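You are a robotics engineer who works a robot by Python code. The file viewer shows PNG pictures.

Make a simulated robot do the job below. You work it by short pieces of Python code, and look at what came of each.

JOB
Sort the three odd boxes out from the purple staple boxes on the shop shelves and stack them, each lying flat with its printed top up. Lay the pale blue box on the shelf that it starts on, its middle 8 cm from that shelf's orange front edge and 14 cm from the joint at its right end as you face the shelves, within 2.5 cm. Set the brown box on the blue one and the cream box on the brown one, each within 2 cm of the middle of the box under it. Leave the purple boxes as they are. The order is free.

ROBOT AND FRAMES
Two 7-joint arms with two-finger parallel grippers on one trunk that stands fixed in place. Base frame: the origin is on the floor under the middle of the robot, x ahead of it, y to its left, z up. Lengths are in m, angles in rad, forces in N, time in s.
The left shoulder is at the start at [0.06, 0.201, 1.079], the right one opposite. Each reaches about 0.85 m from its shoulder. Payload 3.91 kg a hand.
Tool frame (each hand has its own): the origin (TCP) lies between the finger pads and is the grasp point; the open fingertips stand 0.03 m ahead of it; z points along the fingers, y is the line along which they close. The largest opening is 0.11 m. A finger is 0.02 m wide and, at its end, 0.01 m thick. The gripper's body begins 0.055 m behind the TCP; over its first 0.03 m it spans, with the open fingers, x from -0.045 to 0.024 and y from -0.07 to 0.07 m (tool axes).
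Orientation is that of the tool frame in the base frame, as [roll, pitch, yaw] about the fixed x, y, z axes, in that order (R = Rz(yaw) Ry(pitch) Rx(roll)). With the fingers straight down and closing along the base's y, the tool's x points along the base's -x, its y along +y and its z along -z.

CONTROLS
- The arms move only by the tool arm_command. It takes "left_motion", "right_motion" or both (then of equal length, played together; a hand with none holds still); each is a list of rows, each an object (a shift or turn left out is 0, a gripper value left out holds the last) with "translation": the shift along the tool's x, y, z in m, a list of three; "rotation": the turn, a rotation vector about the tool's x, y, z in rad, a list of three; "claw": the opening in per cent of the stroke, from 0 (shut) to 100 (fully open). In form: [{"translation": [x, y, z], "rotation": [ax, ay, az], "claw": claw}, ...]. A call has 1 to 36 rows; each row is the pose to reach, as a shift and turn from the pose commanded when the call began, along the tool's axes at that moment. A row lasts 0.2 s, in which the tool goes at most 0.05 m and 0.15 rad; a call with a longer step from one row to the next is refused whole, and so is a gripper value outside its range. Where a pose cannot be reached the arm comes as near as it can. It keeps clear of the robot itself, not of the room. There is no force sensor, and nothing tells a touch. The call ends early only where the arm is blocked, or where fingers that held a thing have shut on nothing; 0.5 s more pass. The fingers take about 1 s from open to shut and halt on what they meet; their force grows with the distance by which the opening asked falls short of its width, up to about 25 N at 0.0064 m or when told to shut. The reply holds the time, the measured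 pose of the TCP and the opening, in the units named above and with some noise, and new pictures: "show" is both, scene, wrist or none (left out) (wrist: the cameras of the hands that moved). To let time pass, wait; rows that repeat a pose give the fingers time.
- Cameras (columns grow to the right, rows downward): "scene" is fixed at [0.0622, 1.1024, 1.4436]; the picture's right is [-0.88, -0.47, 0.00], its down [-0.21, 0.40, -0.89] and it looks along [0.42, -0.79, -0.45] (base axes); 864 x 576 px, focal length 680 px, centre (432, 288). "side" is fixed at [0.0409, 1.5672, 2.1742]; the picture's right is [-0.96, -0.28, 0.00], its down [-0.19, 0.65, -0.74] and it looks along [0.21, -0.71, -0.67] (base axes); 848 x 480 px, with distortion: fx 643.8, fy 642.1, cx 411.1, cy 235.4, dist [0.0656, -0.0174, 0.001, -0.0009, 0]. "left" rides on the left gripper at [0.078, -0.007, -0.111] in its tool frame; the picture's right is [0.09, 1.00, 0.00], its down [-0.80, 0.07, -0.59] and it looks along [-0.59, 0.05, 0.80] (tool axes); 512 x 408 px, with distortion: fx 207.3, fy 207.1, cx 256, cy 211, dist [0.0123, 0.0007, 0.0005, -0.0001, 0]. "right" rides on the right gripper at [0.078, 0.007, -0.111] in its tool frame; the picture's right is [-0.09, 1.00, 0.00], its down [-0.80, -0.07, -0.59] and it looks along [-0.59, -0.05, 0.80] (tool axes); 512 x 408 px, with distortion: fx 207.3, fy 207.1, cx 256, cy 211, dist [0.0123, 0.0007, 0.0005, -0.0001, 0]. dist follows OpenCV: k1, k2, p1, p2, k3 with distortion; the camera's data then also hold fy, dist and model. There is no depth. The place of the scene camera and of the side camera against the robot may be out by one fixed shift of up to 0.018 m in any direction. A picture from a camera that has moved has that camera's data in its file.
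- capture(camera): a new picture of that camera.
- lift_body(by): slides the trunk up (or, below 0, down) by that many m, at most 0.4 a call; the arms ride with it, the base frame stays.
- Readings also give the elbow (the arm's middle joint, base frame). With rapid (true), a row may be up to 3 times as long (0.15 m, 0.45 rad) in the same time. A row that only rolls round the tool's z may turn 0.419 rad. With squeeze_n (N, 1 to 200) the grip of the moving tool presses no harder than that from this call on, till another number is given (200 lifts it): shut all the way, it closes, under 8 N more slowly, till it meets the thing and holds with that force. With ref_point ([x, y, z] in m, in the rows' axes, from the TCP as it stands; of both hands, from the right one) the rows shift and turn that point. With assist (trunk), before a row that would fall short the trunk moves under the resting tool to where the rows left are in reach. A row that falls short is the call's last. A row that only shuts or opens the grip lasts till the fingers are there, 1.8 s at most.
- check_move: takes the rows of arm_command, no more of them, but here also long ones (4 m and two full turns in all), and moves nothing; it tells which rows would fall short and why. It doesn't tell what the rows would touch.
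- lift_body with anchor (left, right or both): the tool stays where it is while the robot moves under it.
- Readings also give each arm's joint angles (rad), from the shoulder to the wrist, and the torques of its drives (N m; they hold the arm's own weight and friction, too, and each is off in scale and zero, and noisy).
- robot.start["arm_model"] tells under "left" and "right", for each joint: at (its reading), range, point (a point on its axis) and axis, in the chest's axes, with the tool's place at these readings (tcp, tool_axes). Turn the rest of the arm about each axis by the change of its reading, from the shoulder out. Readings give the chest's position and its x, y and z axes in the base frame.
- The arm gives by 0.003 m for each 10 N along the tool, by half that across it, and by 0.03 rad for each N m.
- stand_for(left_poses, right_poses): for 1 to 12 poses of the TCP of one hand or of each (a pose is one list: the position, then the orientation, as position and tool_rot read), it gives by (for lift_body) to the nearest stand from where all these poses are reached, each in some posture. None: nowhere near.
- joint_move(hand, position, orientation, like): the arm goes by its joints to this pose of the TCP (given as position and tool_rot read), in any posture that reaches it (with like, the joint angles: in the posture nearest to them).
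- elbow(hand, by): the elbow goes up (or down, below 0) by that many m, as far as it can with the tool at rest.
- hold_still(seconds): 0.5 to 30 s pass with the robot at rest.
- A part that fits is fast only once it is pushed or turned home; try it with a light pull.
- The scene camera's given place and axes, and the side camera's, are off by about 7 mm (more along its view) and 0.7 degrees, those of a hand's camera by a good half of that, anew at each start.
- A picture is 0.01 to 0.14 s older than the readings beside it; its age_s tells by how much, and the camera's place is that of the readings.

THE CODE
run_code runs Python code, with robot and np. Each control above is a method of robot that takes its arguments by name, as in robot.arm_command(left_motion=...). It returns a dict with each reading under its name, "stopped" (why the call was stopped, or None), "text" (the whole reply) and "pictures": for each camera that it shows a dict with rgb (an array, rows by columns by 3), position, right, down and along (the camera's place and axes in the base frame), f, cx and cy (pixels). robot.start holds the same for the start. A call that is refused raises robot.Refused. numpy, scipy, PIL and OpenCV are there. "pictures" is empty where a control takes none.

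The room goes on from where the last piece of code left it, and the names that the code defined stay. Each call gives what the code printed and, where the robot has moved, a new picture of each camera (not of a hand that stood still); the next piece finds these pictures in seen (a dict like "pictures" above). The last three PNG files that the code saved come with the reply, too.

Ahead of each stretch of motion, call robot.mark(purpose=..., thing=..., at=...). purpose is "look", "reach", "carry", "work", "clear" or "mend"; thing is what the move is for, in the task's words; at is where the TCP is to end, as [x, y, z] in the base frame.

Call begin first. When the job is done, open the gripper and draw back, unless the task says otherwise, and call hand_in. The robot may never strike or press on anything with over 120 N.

Request:
begin()

```text
The code runs in /workdir/runs/start0.
t: 0.0
left_position: [0.3698, 0.2487, 1.1474]
left_tool_rot: [3.141, -0.002, -3.142]
left_width: 0.1098
left_joint angles: [-0.168, 0.019, -0.007, 1.758, -0.349, 1.431, 0.22]
left_joint torques: [-2.19, -5.87, 2.16, -5.38, 0.01, 0.04, 0.04]
left_elbow: [0.0691, 0.3172, 1.397]
right_position: [0.3769, -0.0229, 1.1483]
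right_tool_rot: [-3.14, -0.002, 3.14]
right_width: 0.1101
right_joint angles: [-0.593, 0.368, 0.131, 1.595, -0.311, 1.426, 0.805]
right_joint torques: [-2.78, -8.52, 2.26, -6.01, 0.03, 0.17, 0.0]
right_elbow: [0.1628, -0.2483, 1.4017]
trunk travel left (down, up): [-0.523, 0.067]
chest position: [0.0017, 0.0012, 1.0789]
chest axes: [[1.0, -0.0002, -0.0013], [0.0002, 1.0, -0.0005], [0.0013, 0.0005, 1.0]]
at 0 s; pictures: scene, right, left, side
```

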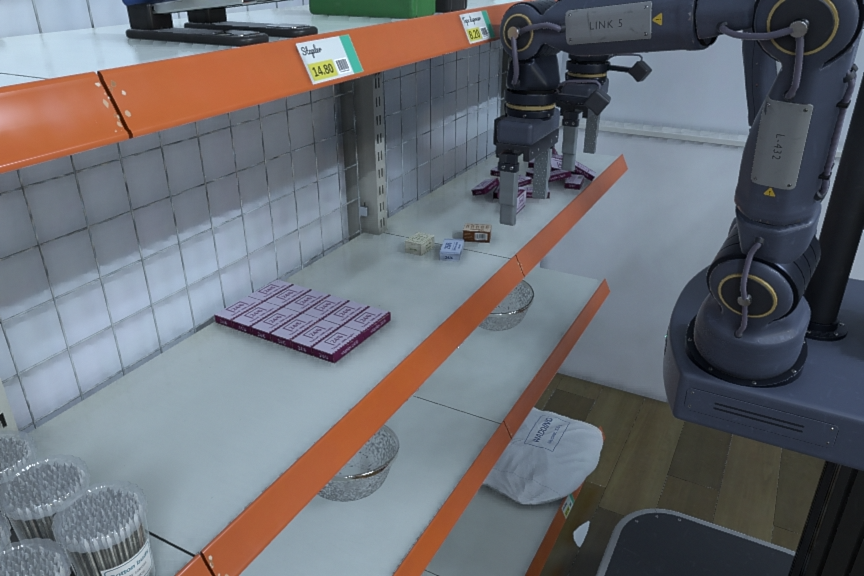

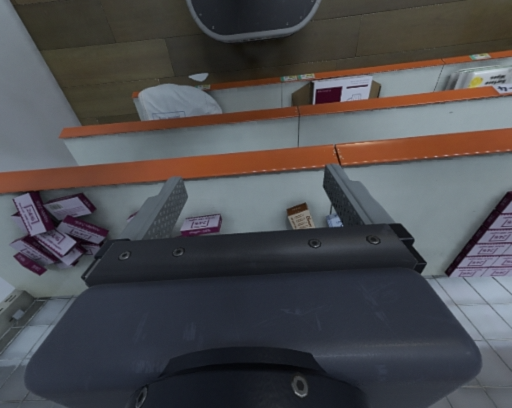

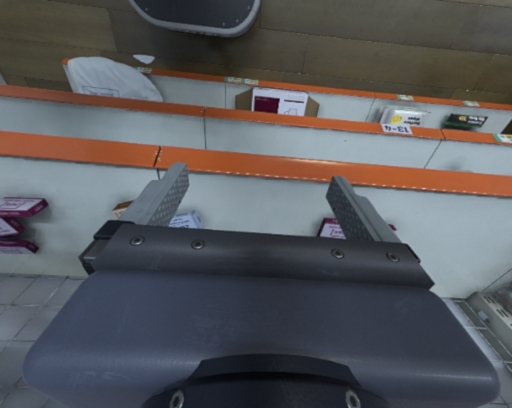

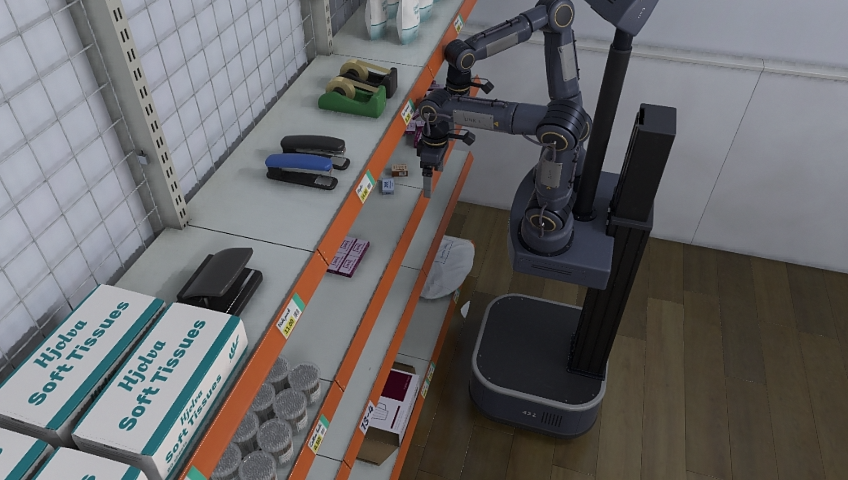

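```python
from PIL import Image
import cv2, json
S=robot.start
print(S.keys())
P=S['pictures']
for k,v in P.items():
    print(k,{a:(b if a!='rgb' else b.shape) for a,b in v.items()})
print(S['arm_model'])
def crop(p,box,s,name):
    im=Image.fromarray(p['rgb']).crop(box)
    im=im.resize((im.width*s,im.height*s),Image.BICUBIC); im.save(name)
crop(P['scene'],(390,190,550,290),8,'a.png')
crop(P['side'],(350,130,450,230),9,'b.png')
crop(P['right'],(260,130,380,240),8,'c.png')
```

```text
dict_keys(['stopped', 'text', 't', 'left_position', 'left_tool_rot', 'left_width', 'left_joint angles', 'left_joint torques', 'left_elbow', 'right_position', 'right_tool_rot', 'right_width', 'right_joint angles', 'right_joint torques', 'right_elbow', 'trunk travel left (down, up)', 'chest position', 'chest axes', 'pictures', 'arm_model'])
scene {'position': array([0.0622, 1.1024, 1.4436]), 'right': array([-0.8804, -0.4743,  0.    ]), 'down': array([-0.2139,  0.397 , -0.8926]), 'along': array([ 0.4233, -0.7858, -0.4509]), 'f': 679.5, 'cx': 432.0, 'cy': 288.0, 'age_s': 0.096, 'rgb': (576, 864, 3)}
right {'position': array([ 0.298 , -0.0141,  1.26  ]), 'right': array([ 0.0895,  0.996 , -0.0011]), 'down': array([ 0.8012, -0.0712,  0.5941]), 'along': array([ 0.5916, -0.054 , -0.8044]), 'f': 207.3, 'cx': 256.0, 'cy': 211.0, 'fy': 207.1, 'dist': array([ 0.0123,  0.0007,  0.0005, -0.0001,  0.    ]), 'model': 'radial', 'age_s': 0.069, 'rgb': (408, 512, 3)}
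left {'position': array([0.2919, 0.2423, 1.2592]), 'right': array([-8.880e-02,  9.961e-01,  4.000e-04]), 'down': array([0.8016, 0.0712, 0.5935]), 'along': array([ 0.5912,  0.0531, -0.8048]), 'f': 207.3, 'cx': 256.0, 'cy': 211.0, 'fy': 207.1, 'dist': array([ 0.0123,  0.0007,  0.0005, -0.0001,  0.    ]), 'model': 'radial', 'age_s': 0.093, 'rgb': (408, 512, 3)}
side {'position': array([0.0409, 1.5672, 2.1742]), 'right': array([-0.9586, -0.2849,  0.    ]), 'down': array([-0.1923,  0.6469, -0.738 ]), 'along': array([ 0.2103, -0.7074, -0.6748]), 'f': 643.8, 'cx': 411.1, 'cy': 235.4, 'fy': 642.1, 'dist': array([ 0.0656, -0.0174,  0.001 , -0.0009,  0.    ]), 'model': 'radial', 'age_s': 0.08, 'rgb': (480, 848, 3)}
{'left': {'at': [-0.16685, 0.01972, -0.00698, 1.75667, -0.34872, 1.43169, 0.22009], 'range': [[-2.25147, 2.25147], [-1.46608, 2.05949], [-2.56563, 2.56563], [0.03491, 2.6529], [-2.86234, 2.86234], [-2.00713, 2.00713], [-3.00197, 3.00197]], 'point': [[0.0588, 0.1457, -0.1508], [0.0586, 0.2009, 0.0004], [0.0605, 0.2353, 0.0958], [0.0648, 0.3155, 0.3183], [0.1613, 0.2939, 0.3046], [0.3664, 0.248, 0.2755], [0.3665, 0.2481, 0.2055]], 'axis': [[-0.0012, 0.3424, 0.9396], [0.1665, 0.9265, -0.3375], [-0.0183, -0.3393, -0.9405], [0.1596, 0.9276, -0.3377], [-0.9666, 0.2163, 0.1373], [0.2185, 0.9758, 0.0009], [-0.0015, -0.0005, 1.0]], 'slides': [False, False, False, False, False, False, False], 'tcp': [0.3667, 0.2482, 0.0705], 'tool_axes': [[-1.0, 0.0003, -0.0015], [0.0003, 1.0, 0.0005], [0.0015, 0.0005, -1.0]]}, 'right': {'at': [-0.59324, 0.36844, 0.13125, 1.59541, -0.31067, 1.42611, 0.80529], 'range': [[-2.25147, 2.25147], [-1.46608, 2.05949], [-2.56563, 2.56563], [0.03491, 2.6529], [-2.86234, 2.86234], [-2.00713, 2.00713], [-3.00197, 3.00197]], 'point': [[0.0588, -0.1467, -0.151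], [0.0586, -0.202, 0.0002], [0.0888, -0.2153, 0.0961], [0.1591, -0.2463, 0.3198], [0.2276, -0.1751, 0.3056], [0.3732, -0.0238, 0.2753], [0.3733, -0.0237, 0.2053]], 'axis': [[0.0012, 0.3434, -0.9392], [-0.5595, 0.7787, 0.284], [0.2974, -0.1312, 0.9457], [-0.6559, 0.6917, 0.3022], [0.6863, 0.7132, -0.1428], [-0.7206, 0.6934, -0.0003], [0.0012, 0.0008, -1.0]], 'slides': [False, False, False, False, False, False, False], 'tcp': [0.3735, -0.0236, 0.0703], 'tool_axes': [[-1.0, 0.0007, -0.0012], [0.0007, 1.0, 0.0008], [0.0012, 0.0008, -1.0]]}}
at 0 s; pictures: a.png, b.png, c.png
```

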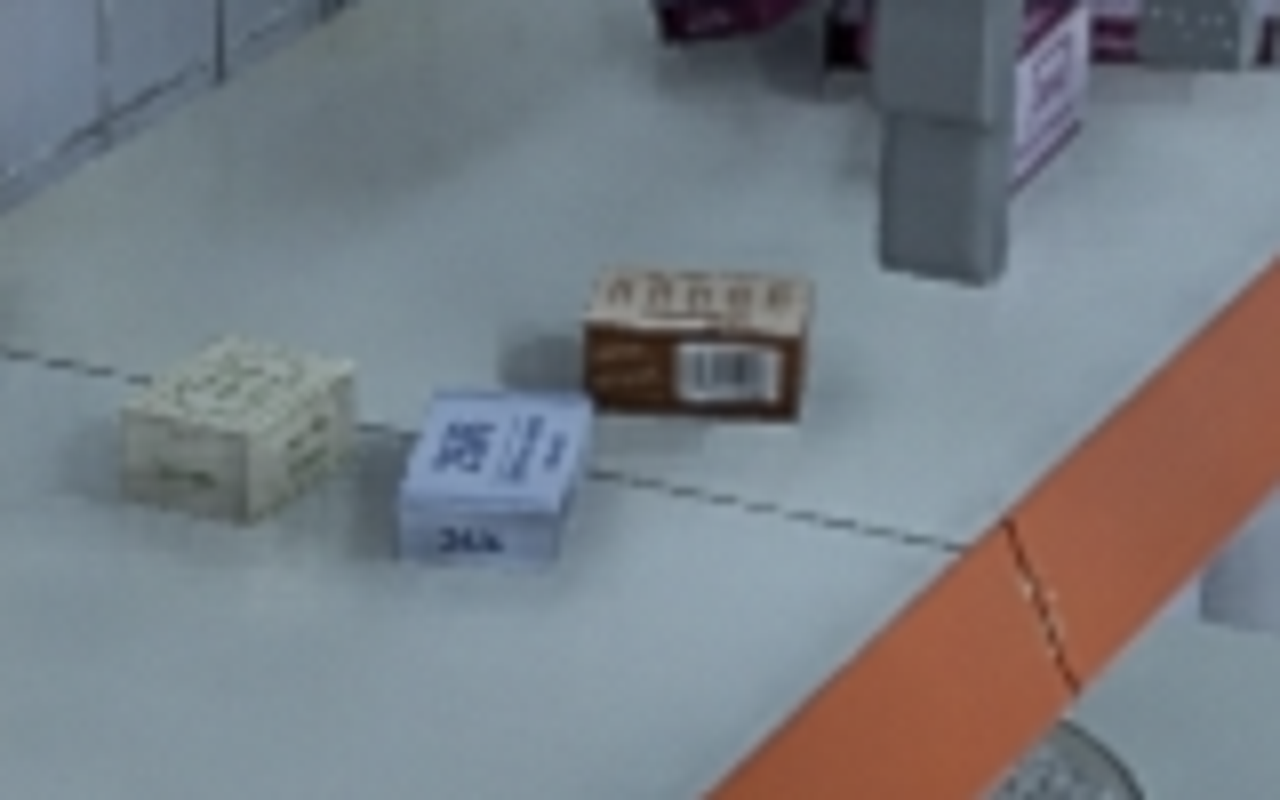

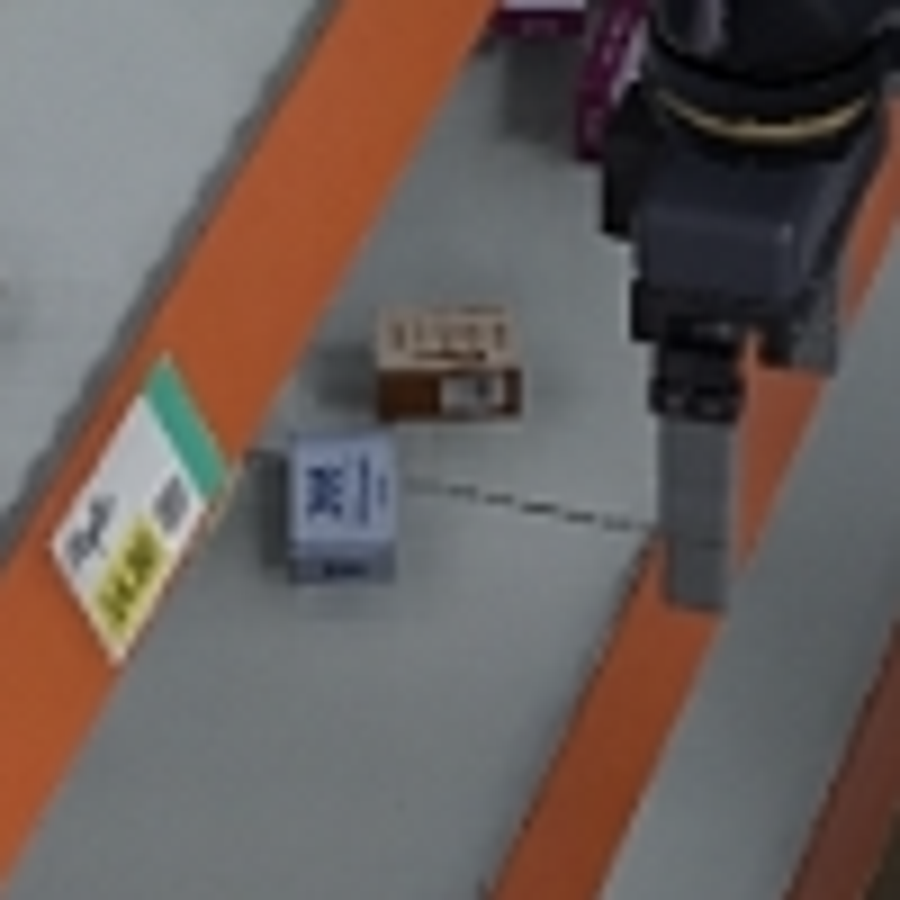

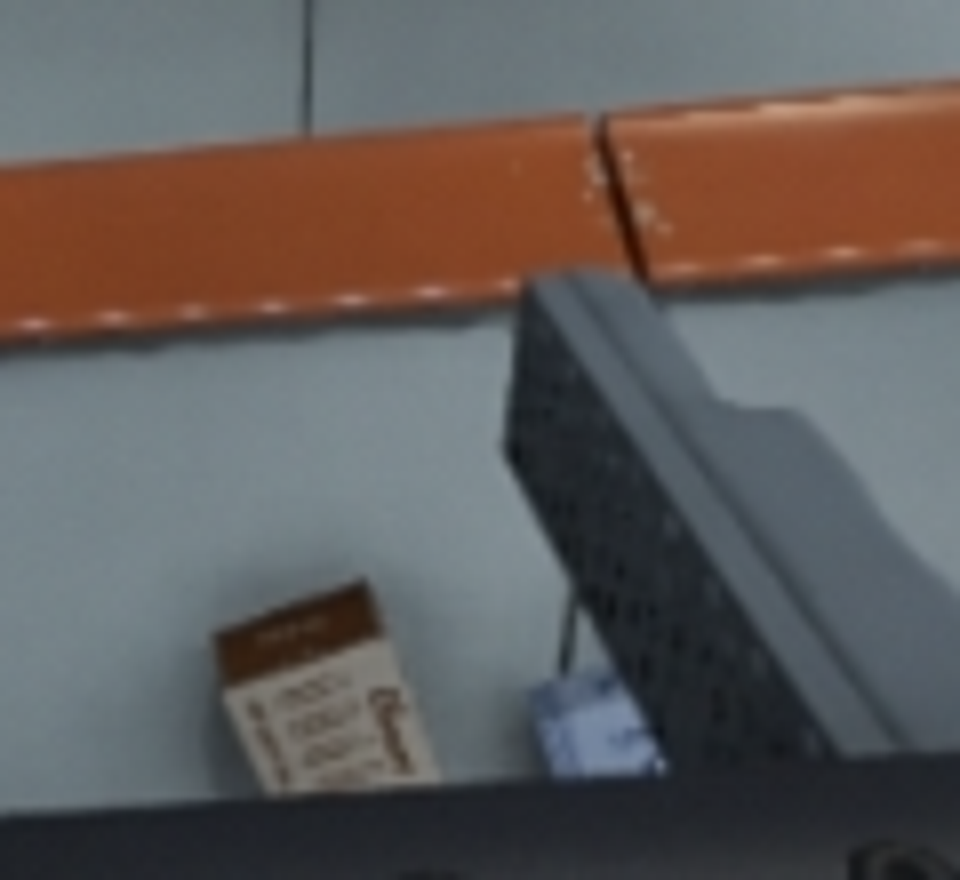

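```python
from scipy.spatial.transform import Rotation as Rot
def Kd(p):
    K=np.array([[p['f'],0,p['cx']],[0,p.get('fy',p['f']),p['cy']],[0,0,1.]])
    d=np.array(p.get('dist',np.zeros(5)),float)
    return K,d
def Rc(p): return np.array([p['right'],p['down'],p['along']]).T
def ray(p,u,v):
    K,d=Kd(p)
    x=cv2.undistortPoints(np.array([[[u,v]]],float),K,d)[0,0]
    r=Rc(p)@np.array([x[0],x[1],1]); return np.array(p['position']),r/np.linalg.norm(r)
def proj(p,X):
    K,d=Kd(p); X=np.atleast_2d(X)
    Xc=(X-p['position'])@Rc(p)
    return cv2.projectPoints(Xc.astype(float),np.zeros(3),np.zeros(3),K,d)[0][:,0]
def tri(*obs):
    A=np.zeros((3,3));b=np.zeros(3);rs=[]
    for p,u,v in obs:
        o,r=ray(p,u,v);M=np.eye(3)-np.outer(r,r);A+=M;b+=M@o;rs.append((o,M))
    X=np.linalg.solve(A,b)
    return X.round(4),[round(float(np.linalg.norm(M@(X-o))),4) for o,M in rs]
def onz(p,u,v,z):
    o,r=ray(p,u,v);return (o+r*(z-o[2])/r[2]).round(4)
def cp(box,s,x,y): return (box[0]+(x+.5)/s-.5, box[1]+(y+.5)/s-.5)
sc,sd,rr,ll=P['scene'],P['side'],P['right'],P['left']
A=lambda x,y:(sc,*cp((390,190),8,x,y))
B=lambda x,y:(sd,*cp((350,130),9,x,y))
C=lambda x,y:(rr,*cp((260,130),8,x,y))
crop(ll,(100,130,220,240),8,'d.png')
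print('joint top', tri(A(1008,522),C(645,282)))
print('joint bottom', tri(A(1080,692),C(597,118)))
print('brown top near-left', tri(A(805,335),B(522,368),C(385,637)))
print('brown top near-right', tri(A(812,280),B(515,310),C(226,688)))
print('brown bot near-left', tri(A(800,420),B(522,415),C(365,580)))
crop(sc,(0,0,432,288),3,'a.png')
crop(sc,(432,0,864,288),3,'b.png')
```

```text
joint top (array([0.4388, 0.0995, 0.9699]), [0.0015, 0.0015])
joint bottom (array([0.4202, 0.0989, 0.9337]), [0.0015, 0.0015])
brown top near-left (array([0.5053, 0.0508, 0.9871]), [0.0052, 0.0058, 0.0025])
brown top near-right (array([0.5174, 0.0187, 0.9863]), [0.0051, 0.0058, 0.0033])
brown bot near-left (array([0.5055, 0.0507, 0.9665]), [0.0055, 0.0061, 0.0027])
at 0 s; pictures: d.png, a.png, b.png
```

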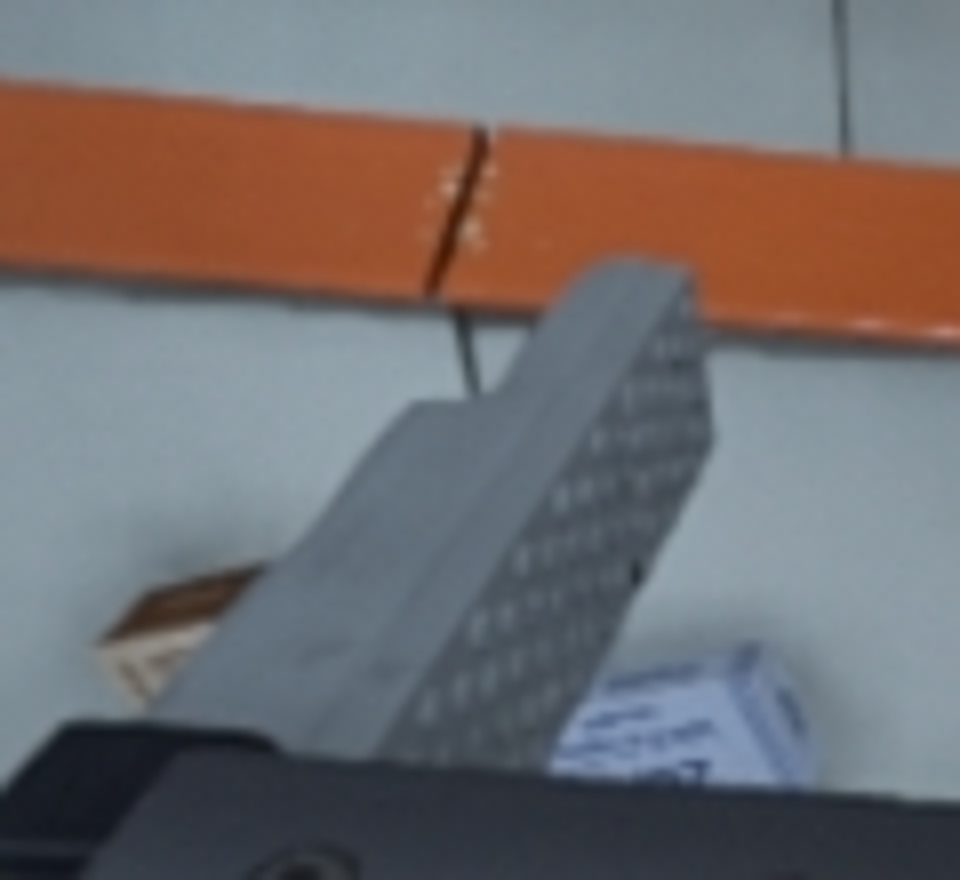

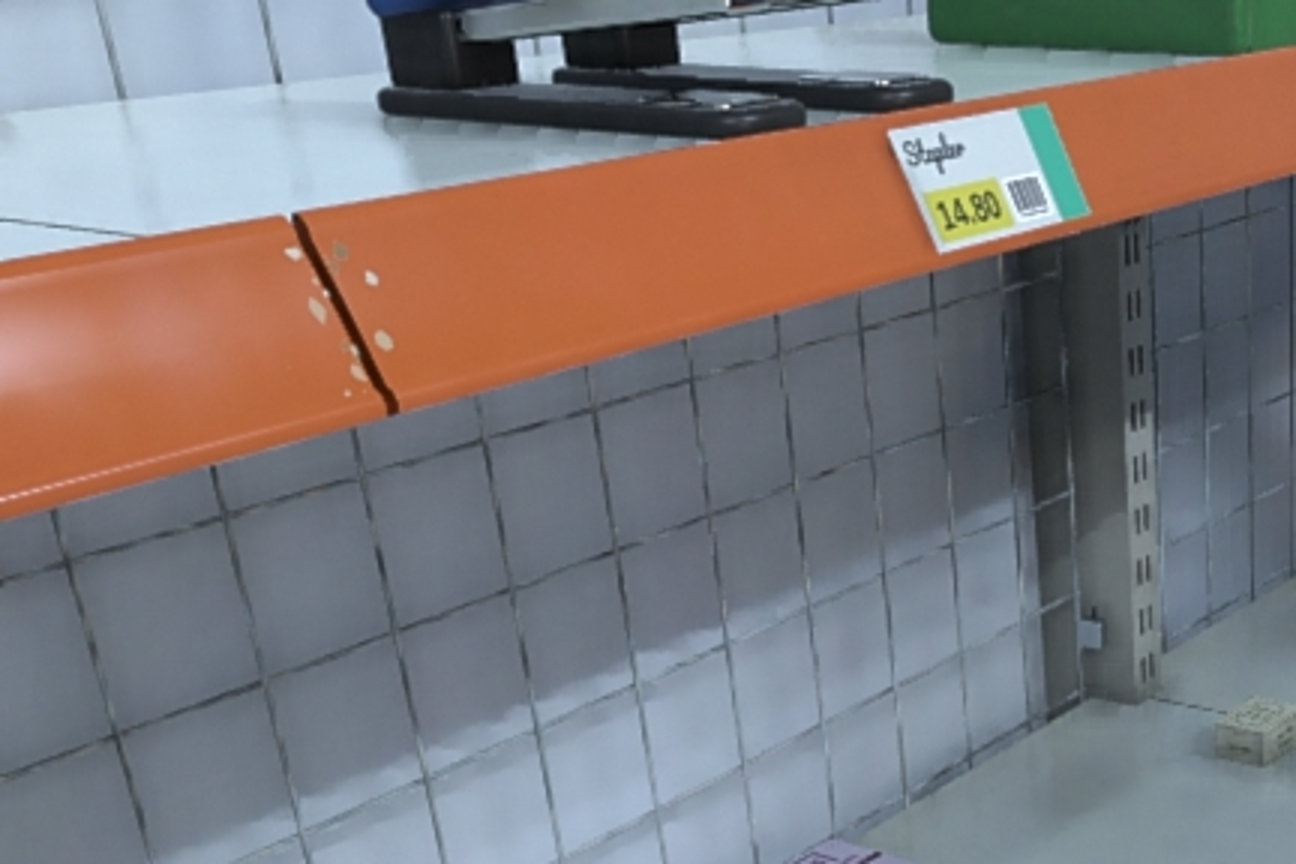

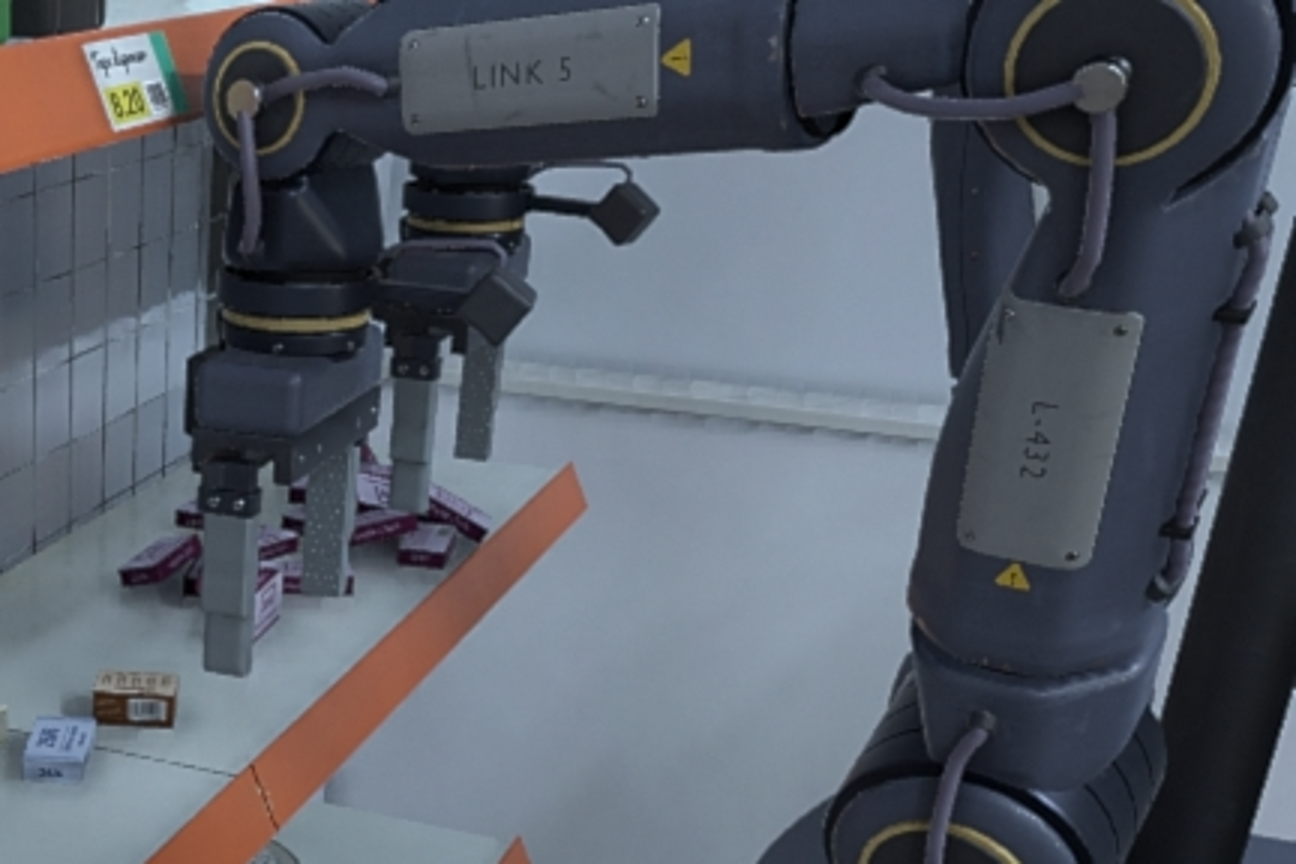

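```python
def avg(cam,n=6):
    ps=[robot.capture(camera=cam)['pictures'][cam] for _ in range(n)]
    p=dict(ps[-1]); p['rgb']=np.mean([q['rgb'].astype(float) for q in ps],0).round().astype(np.uint8)
    for k in('position','right','down','along'): p[k]=np.mean([q[k] for q in ps],0)
    return p
sc,sd,rr,ll=[avg(c) for c in('scene','side','right','left')]
from PIL import ImageDraw
def tiles(items,name,half=20,s=10,cols=3,gain=1.3):
    W=2*half*s; rows=(len(items)+cols-1)//cols
    out=Image.new('RGB',(W*cols,W*rows))
    for i,(p,u,v) in enumerate(items):
        u=int(round(u));v=int(round(v))
        im=Image.fromarray(np.clip(p['rgb']*gain,0,255).astype(np.uint8)).crop((u-half,v-half,u+half,v+half)).resize((W,W),Image.BICUBIC)
        d=ImageDraw.Draw(im)
        for k in range(-half,half):
            if (u+k)%5==0:
                x=(k+half+.5)*s; d.line([x,0,x,8],fill='yellow'); d.text((x-8,9),str(u+k),fill='yellow')
            if (v+k)%5==0:
                y=(k+half+.5)*s; d.line([0,y,8,y],fill='yellow'); d.text((9,y-5),str(v+k),fill='yellow')
        d.rectangle([0,0,W-1,W-1],outline='white')
        out.paste(im,((i%cols)*W,(i//cols)*W))
    out.save(name)
tiles([(sc,110,80),(sc,125,125),(sd,322,260),(sc,205,555),(sd,340,385),(sc,507,215),(sd,428,190),(sc,540,192),(sc,580,160)],'a.png')
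tiles([(sc,385,320),(sc,333,355),(sd,360,250),(sd,345,270),(rr,492,200),(rr,452,268),(ll,328,228),(sc,620,165),(sc,603,288)],'b.png')
tiles([(sd,468,155),(rr,65,133),(rr,300,112),(ll,204,114),(sc,505,428),(sd,420,272),(sc,305,45),(sc,350,55),(sd,364,187)],'c.png')
```

```text
at 0 s; pictures: a.png, b.png, c.png
```

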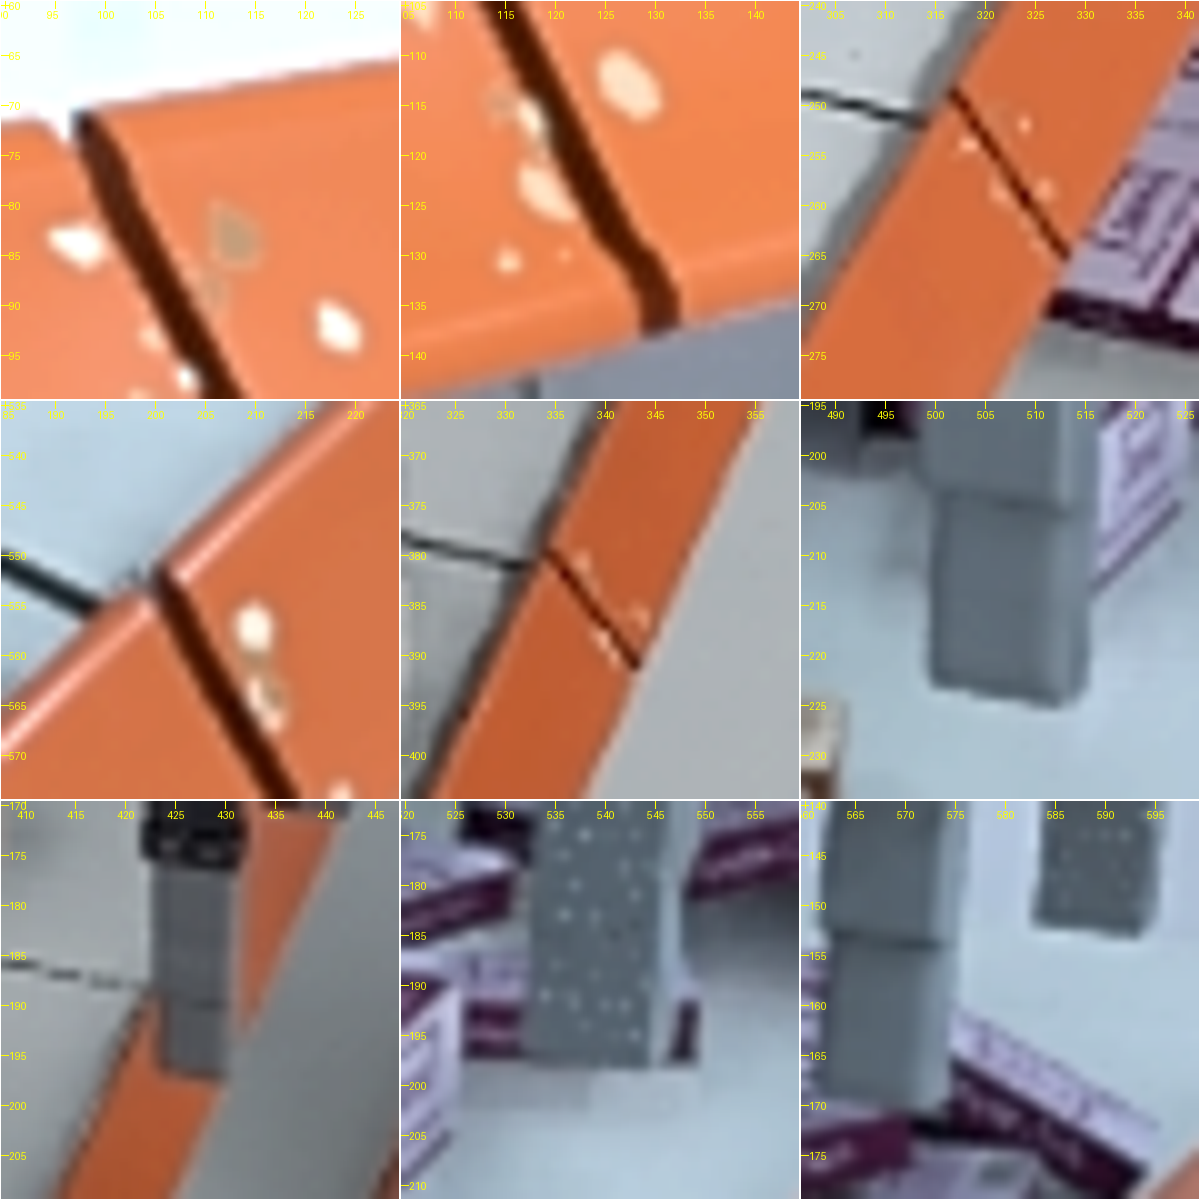

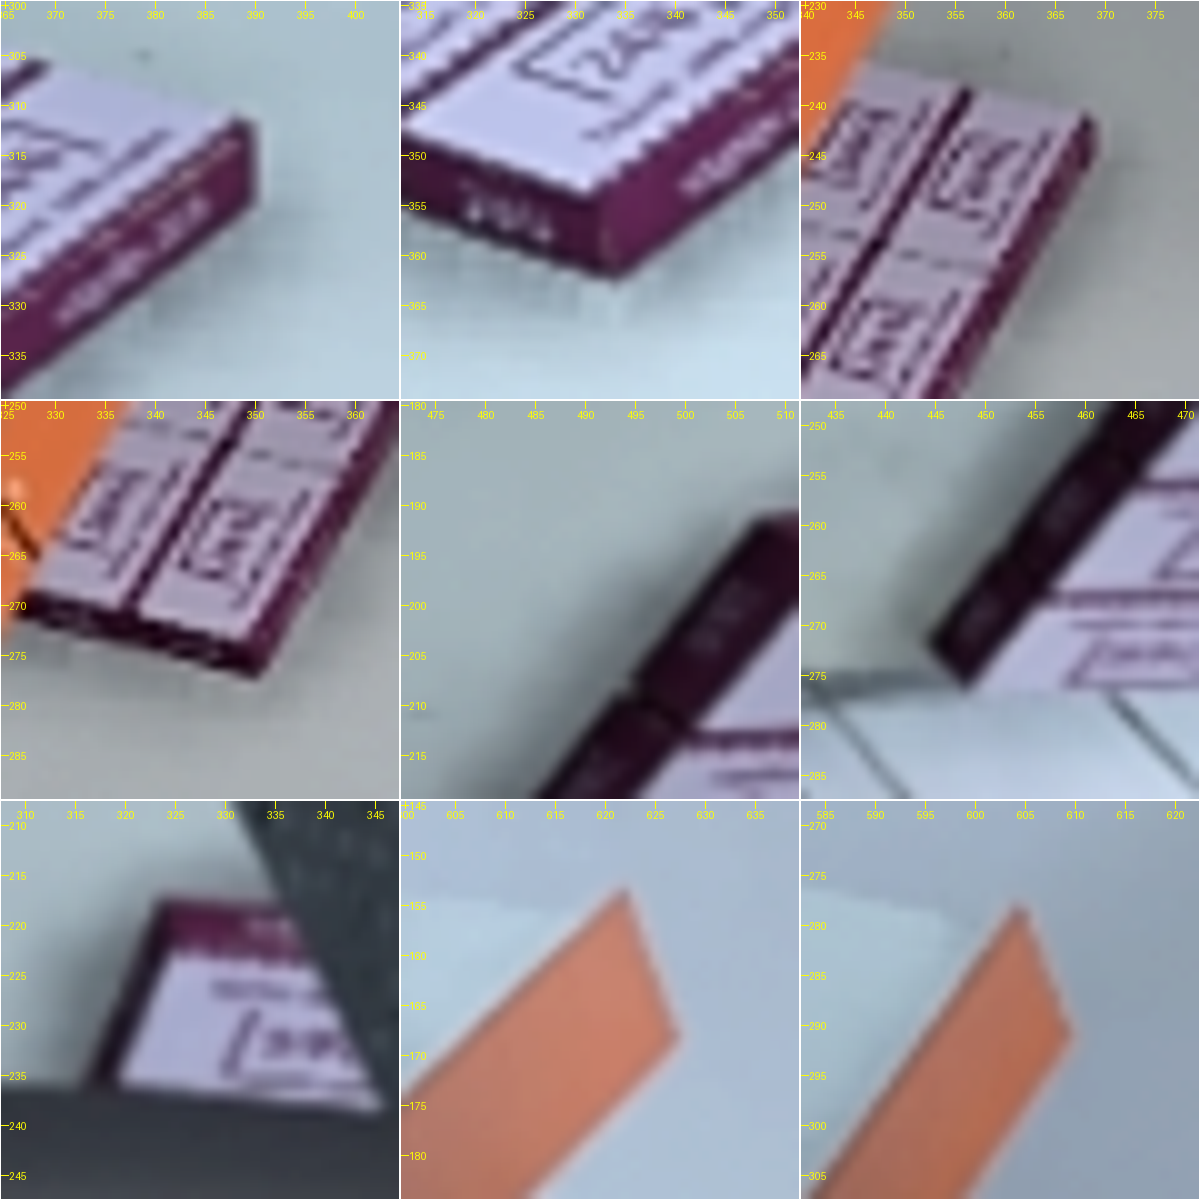

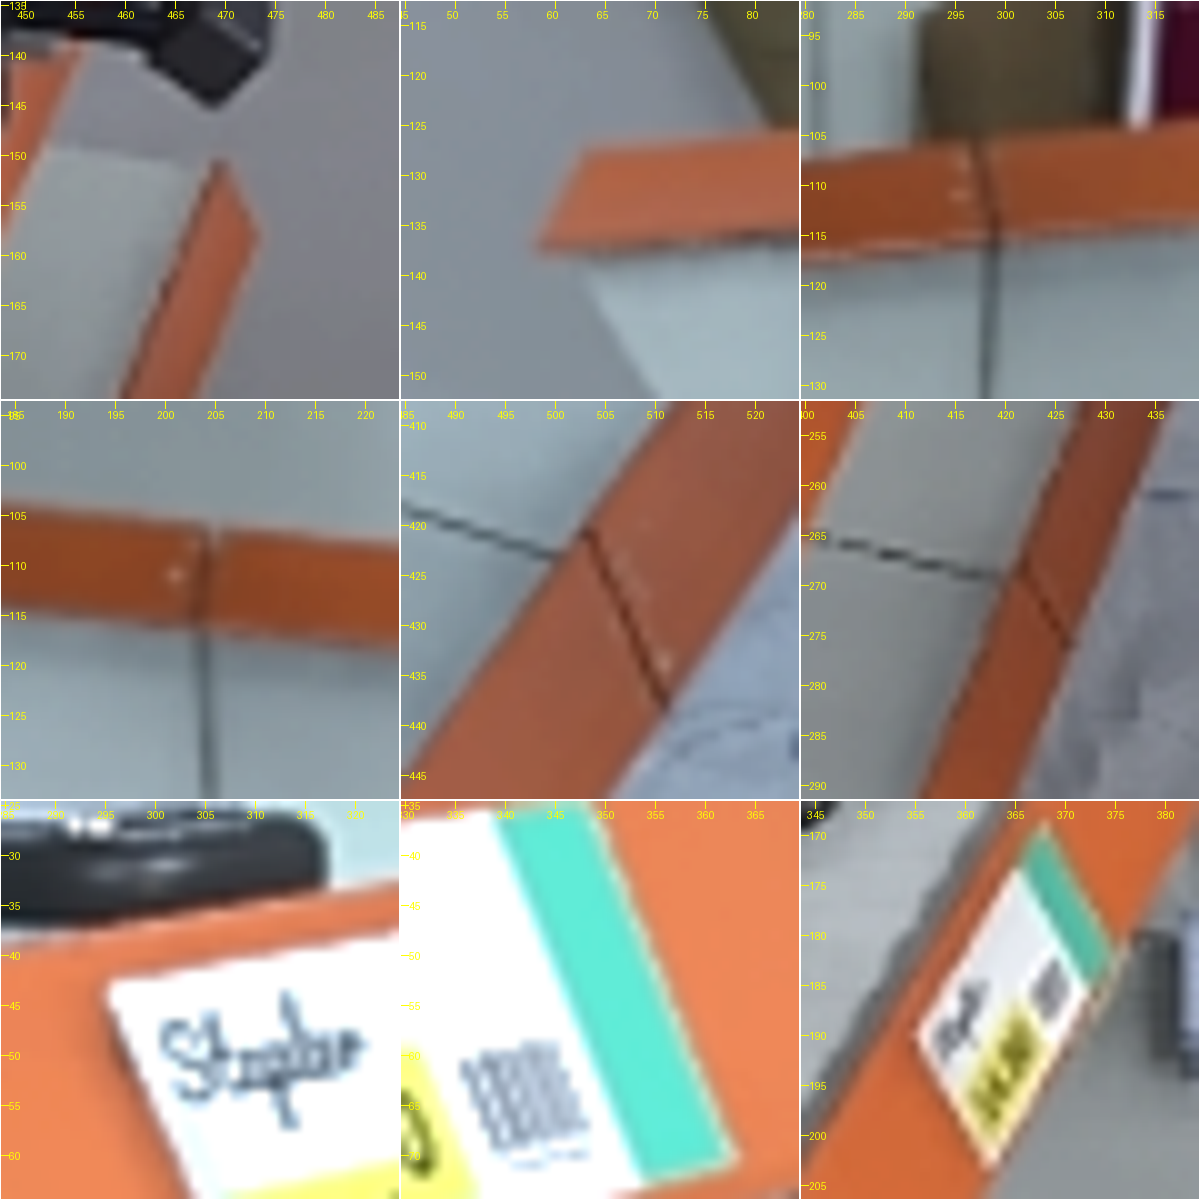

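```python
tiles([(rr,180,187),(rr,328,177),(ll,182,175),(ll,335,187),(sc,277,284),(sc,220,318)],'a.png',gain=1.6)
def T(r,h): return np.array(r[h+'_position']),Rot.from_euler('xyz',r[h+'_tool_rot']).as_matrix()
for h,p in(('right',rr),('left',ll)):
    t,R=T(S,h)
    pts=np.array([[sx*.01,sy*.055,.03] for sy in(-1,1) for sx in(1,-1)])
    print(h,proj(p,pts@R.T+t).round(1))
```

```text
right [[180.7 178.9]
 [188.2 200.6]
 [327.3 167. ]
 [324.3 190.4]]
left [[181.4 165.5]
 [184.6 189.1]
 [328.7 177.6]
 [321.3 199.6]]
at 0 s; pictures: a.png
```

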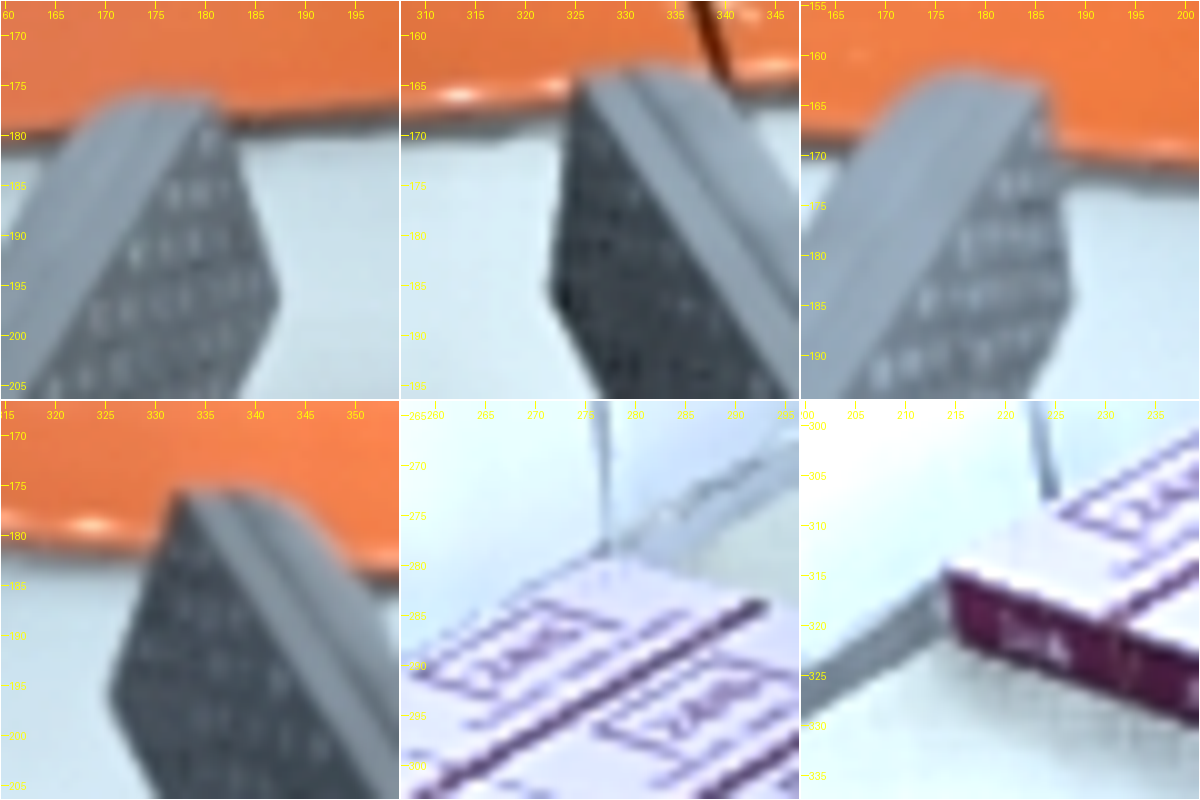

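```python
from scipy.optimize import least_squares
for n,p in(('scene',sc),('side',sd),('right',rr),('left',ll)): p['name']=n
A=lambda x,y:(sc,*cp((390,190),8,x,y))
B=lambda x,y:(sd,*cp((350,130),9,x,y))
C=lambda x,y:(rr,*cp((260,130),8,x,y))
D=lambda x,y:(ll,*cp((100,130),8,x,y))
OBS={
'upJtop':[(sc,98,71),(sd,316.6,248.5)],
'upJbot':[(sc,130.5,136),(sd,328.3,265.3)],
's1':[(sc,123.3,92.1),(sd,324,252)],'s2':[(sc,97.2,83.9),(sd,318.3,253.8)],'s3':[(sc,127.4,112.9),(sd,326,258.4)],
'midLJtop':[(sc,200.5,551.8),(sd,334,379.3)],
'pFRt':[(sc,389.5,311.3),(sd,368.8,240.8),(ll,324.6,221.3)],
'pFRb':[(sc,390,320),(sd,369.2,245),(rr,507,191.2),(ll,323,217.4)],
'pFLb':[(sc,334,362.7),(sd,350.3,277.5)],
'pBRt':[(sc,277.3,279.2),(rr,448,276.5)],
'loEt':[(sc,604.4,277.5),(sd,469.3,150),(rr,58,137.8)],
'loEb':[(sc,610,291),(sd,473.5,158),(rr,63,127.3)],
'loJt':[(sc,503,420.3),(sd,421.7,268),(rr,299,115.3),(ll,203.4,116)],
'loJb':[(sc,511.3,438.3),(sd,426.7,276.2),(rr,297.3,105.6),(ll,204.3,106.2)],
'labTL':[(sc,295,43),(sd,355,190)],'labBR':[(sc,363.3,71),(sd,375.3,182.3)],
'Jt':[A(1008,522),C(645,282),D(430,297)],
'Jb':[A(1080,692),C(597,118),D(485,128)],
'brNLt':[A(805,335),B(522,368),C(385,637)],
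'brNRt':[A(812,280),B(515,310),C(226,688),D(97,648)],
'brNLb':[A(800,420),B(522,415),C(365,580)],
'brFLt':[A(585,322),B(378,368)],
'brFLb':[A(587,410),B(380,420)],
'blNLt':[A(562,510),B(396,545),D(722,675)],
'blNLb':[A(556,570),B(395,582),D(757,645)],
'blFLt':[A(400,497),B(290,545)],
'blFRt':[A(437,392),B(290,432)],
'blNRt':[A(595,398),B(393,430),C(550,715)],
}
tl,_=T(S,'left');tr,_=T(S,'right')
KN=[(tl+[0,.065,-.03],(sc,506,224),1.),(tl+[0,.065,-.03],(sd,426.5,197),1.),(tl+[0,-.055,-.03],(sc,538,198),1.),(tr+[0,-.055,-.03],(sc,588.2,152.7),1.),
(tr+[0,-.055,-.03],(rr,184.3,186.5),1.5),(tr+[0,.055,-.03],(rr,323.5,175),1.5),(tl+[0,-.055,-.03],(ll,187.5,173.7),1.5),(tl+[0,.055,-.03],(ll,328.3,186),1.5)]
names=['scene','side','right','left']
def corr(p,c):
    q=dict(p);R0=Rot.from_matrix(Rc(p)).as_matrix();R=R0@Rot.from_rotvec(c[3:]).as_matrix()
    q['position']=p['position']+R0@c[:3];q['right'],q['down'],q['along']=R.T;return q
def BA(extra=None):
    keys=list(OBS);X0=np.array([tri(*OBS[k])[0] for k in keys])
    def f(x):
        c=dict(zip(names,x[:24].reshape(4,6)));X=x[24:].reshape(-1,3);r=[]
        for k,Xi in zip(keys,X):
            for p,u,v in OBS[k]: r+=list((proj(corr(p,c[p['name']]),Xi)[0]-(u,v))/.5)
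        for Xi,(p,u,v),s in KN: r+=list((proj(corr(p,c[p['name']]),Xi)[0]-(u,v))/s)
        for n in names:
            r+=list(c[n]/(np.r_[[.01]*3,[.01]*3] if n in('scene','side') else np.r_[[.003]*3,[.006]*3]))
        if extra: r+=extra(dict(zip(keys,X)))
        return np.array(r)
    s=least_squares(f,np.r_[np.zeros(24),X0.ravel()],loss='soft_l1',x_scale=.01)
    print('rms',np.sqrt(np.mean(s.fun**2)),'max',abs(s.fun).max())
    return dict(zip(names,s.x[:24].reshape(4,6))),dict(zip(keys,s.x[24:].reshape(-1,3)))
def ex(X):
    return [(X[a][2]-X[b][2])/.001 for a,b in(('Jt','midLJtop'),('loEt','loJt'),('loEb','loJb'),('pFRb','pFLb'),('pFRb','brNLb'),('blNLb','brNLb'),('pFRt','pBRt'))]
CAL,LM=BA(ex)
for n in names: print(n,CAL[n].round(4))
for k in LM: print(k,LM[k].round(4))
```

```text
rms 0.3853302687248791 max 1.3798001146428192
scene [ 0.0058 -0.0023  0.0073  0.0023 -0.      0.0006]
side [ 0.0064 -0.0009 -0.0001 -0.0031 -0.0032 -0.0054]
right [ 0.0001  0.0028 -0.0027  0.0001  0.0049  0.0011]
left [-0.0022  0.0025 -0.0019 -0.0026 -0.0042 -0.0013]
upJtop [0.4376 0.8159 1.3758]
upJbot [0.4183 0.8171 1.3392]
s1 [0.4276 0.8089 1.3632]
s2 [0.4324 0.822  1.3697]
s3 [0.4232 0.8124 1.3517]
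midLJtop [0.4365 0.8167 0.9764]
pFRt [0.5132 0.3787 0.9815]
pFRb [0.5127 0.3797 0.9686]
pFLb [0.5174 0.5089 0.9687]
pBRt [0.7221 0.3715 0.9812]
loEt [ 0.4427 -0.6184  0.6268]
loEb [ 0.4223 -0.6175  0.5904]
loJt [0.4409 0.0992 0.6268]
loJb [0.4221 0.0981 0.5903]
labTL [0.4327 0.6355 1.373 ]
labBR [0.4164 0.5631 1.3423]
Jt [0.4361 0.0994 0.9767]
Jb [0.4174 0.0993 0.9407]
brNLt [0.5035 0.0535 0.9899]
brNRt [0.5154 0.0216 0.9889]
brNLb [0.5038 0.0533 0.9689]
brFLt [0.5502 0.0681 0.9892]
brFLb [0.5489 0.0693 0.9685]
blNLt [0.5182 0.145  0.9796]
blNLb [0.5172 0.15   0.9685]
blFLt [0.5509 0.1566 0.9803]
blFRt [0.5718 0.0983 0.9791]
blNRt [0.5357 0.0925 0.9824]
at 0 s; pictures: none, as the robot has not moved
```

```python
cc=lambda p:corr(p,CAL[p['name']])
ZS=0.9685
def corner(b,sx,sy,top,z0=None):
    x,y,a,dx,dy,h=b[:6];c,s=np.cos(a),np.sin(a)
    return np.array([x+c*sx*dx/2-s*sy*dy/2,y+s*sx*dx/2+c*sy*dy/2,(ZS if z0 is None else z0)+h*top])
def fitbox(obs,b0):
    f=lambda b:np.concatenate([proj(cc(p),corner(b,*k))[0]-(u,v) for k,(p,u,v) in obs])
    s=least_squares(f,b0,x_scale=.01);print('rms',np.sqrt(np.mean(s.fun**2)).round(2),s.x.round(4),np.degrees(s.x[2]).round(1));return s.x
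blue=fitbox([((-1,1,1),A(562,510)),((-1,1,1),B(396,545)),((-1,1,1),D(722,675)),((-1,1,0),A(556,570)),((-1,1,0),B(395,582)),((-1,1,0),D(757,645)),((1,1,1),A(400,497)),((1,1,1),B(290,545)),((1,1,0),A(400,560)),((1,1,0),B(290,582)),((1,-1,1),A(437,392)),((1,-1,1),B(290,432)),((-1,-1,1),A(595,398)),((-1,-1,1),B(393,430)),((-1,-1,0),C(527,688))],[.54,.12,.3,.036,.055,.014])
brown=fitbox([((-1,1,1),o) for o in OBS['brNLt']]+[((-1,-1,1),o) for o in OBS['brNRt']]+[((-1,1,0),o) for o in OBS['brNLb']]+[((1,1,1),o) for o in OBS['brFLt']]+[((1,1,0),o) for o in OBS['brFLb']]+[((1,-1,1),A(605,268)),((-1,-1,0),C(213,635))],[.53,.04,.3,.05,.034,.02])
cream=fitbox([((-1,1,1),A(248,435)),((-1,1,0),A(248,525)),((1,1,1),A(120,410)),((1,1,0),A(125,497)),((-1,-1,1),A(355,362)),((-1,-1,0),A(355,445)),((1,-1,1),A(232,338))],[.6,.12,0,.034,.05,.02])
def drawbox(p,boxes,box,s,name,gain=1.2):
    im=Image.fromarray(np.clip(p['rgb']*gain,0,255).astype(np.uint8)).crop(box);im=im.resize((im.width*s,im.height*s),Image.BICUBIC);d=ImageDraw.Draw(im)
    for b,z0 in boxes:
        q=lambda *k:tuple((proj(cc(p),corner(b,*k,z0))[0]-box[:2]+.5)*s)
        cs=[(-1,-1),(-1,1),(1,1),(1,-1)]
        for i in range(4):
            for t in(0,1): d.line([q(*cs[i],t),q(*cs[(i+1)%4],t)],fill='red' if t else 'yellow')
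            d.line([q(*cs[i],0),q(*cs[i],1)],fill='yellow')
    im.save(name)
drawbox(sc,[(b,ZS) for b in(blue,brown,cream)],(395,210,505,275),11,'a.png')
crop(sc,(398,225,442,262),24,'b.png')
# arm model
AM=S['arm_model']
def fk(h,q,chest):
    m=AM[h];pts=np.array(m['point']+[m['tcp']]);ax=np.array(m['axis']);R=np.array(m['tool_axes']).T
    for i in range(7):
        Q=Rot.from_rotvec(ax[i]/np.linalg.norm(ax[i])*(q[i]-m['at'][i])).as_matrix()
        pts[i+1:]=(pts[i+1:]-pts[i])@Q.T+pts[i];ax[i+1:]=ax[i+1:]@Q.T;R=Q@R
    return pts+chest,R
def ik(h,q0,pos,R,chest):
    rg=np.array(AM[h]['range'])
    def f(q):
        p,Rq=fk(h,q,chest);return np.r_[p[-1]-pos,.3*Rot.from_matrix(R@Rq.T).as_rotvec(),.003*(q-q0)]
    return least_squares(f,q0,bounds=(rg[:,0],rg[:,1])).x
R0=np.diag([-1.,1,-1])
def Rt(yaw,tilt=0): return Rot.from_euler('z',yaw).as_matrix()@Rot.from_euler('y',-tilt).as_matrix()@R0
for dz in(0,-.1,-.15):
    ch=np.array(S['chest position'])+[0,0,dz];q=np.array(S['left_joint angles'])
    for n,pos,yaw in(('blue',[*blue[:2],1.04],blue[2]),('tgt',[.512,.239,1.07],0),('brown',[*brown[:2],1.04],brown[2]),('cream',[*cream[:2],1.05],cream[2])):
        q=ik('left',q,np.array(pos),Rt(yaw),ch);p,_=fk('left',q,ch);print(dz,n,q.round(2),'elbow',p[3].round(3),'wrist',p[5].round(3))
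```

```text
rms 0.46 [0.5432 0.1255 0.3398 0.0344 0.0606 0.0134] 19.5
rms 0.22 [0.5322 0.0454 0.3407 0.048  0.0336 0.021 ] 19.5
rms 0.13 [ 0.6008  0.1364 -0.002   0.0311  0.0483  0.0203] -0.1
0 blue [-0.3   0.7  -0.07  1.31 -0.31  1.24  0.7 ] elbow [0.267 0.231 1.345] wrist [0.543 0.125 1.245]
0 tgt [-0.1   0.49 -0.04  1.42 -0.34  1.28  0.17] elbow [0.218 0.289 1.365] wrist [0.512 0.239 1.275]
0 brown [-0.45  0.77 -0.08  1.27 -0.28  1.25  0.84] elbow [0.272 0.188 1.342] wrist [0.532 0.045 1.245]
0 cream [-0.23  0.85 -0.03  0.99 -0.33  1.39  0.29] elbow [0.306 0.223 1.31 ] wrist [0.601 0.136 1.255]
-0.1 blue [-0.35  0.64 -0.04  1.09 -0.31  1.53  0.68] elbow [0.25  0.23  1.258] wrist [0.543 0.125 1.245]
-0.1 tgt [-0.16  0.44 -0.03  1.18 -0.33  1.57  0.15] elbow [0.203 0.284 1.274] wrist [0.512 0.239 1.275]
-0.1 brown [-0.49  0.72 -0.05  1.04 -0.28  1.54  0.82] elbow [0.256 0.19  1.255] wrist [0.532 0.045 1.245]
-0.1 cream [-0.29  0.84 -0.02  0.7  -0.33  1.69  0.25] elbow [0.301 0.213 1.217] wrist [0.601 0.136 1.255]
-0.15 blue [-0.37  0.65 -0.04  0.92 -0.31  1.69  0.67] elbow [0.25  0.224 1.208] wrist [0.543 0.125 1.245]
-0.15 tgt [-0.19  0.46 -0.02  1.   -0.34  1.73  0.13] elbow [0.207 0.279 1.224] wrist [0.512 0.239 1.275]
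-0.15 brown [-0.51  0.73 -0.04  0.87 -0.28  1.7   0.81] elbow [0.256 0.184 1.204] wrist [0.532 0.045 1.245]
-0.15 cream [-0.32  0.9  -0.02  0.44 -0.33  1.89  0.21] elbow [0.311 0.197 1.156] wrist [0.601 0.136 1.255]
at 0 s; pictures: a.png, b.png
```

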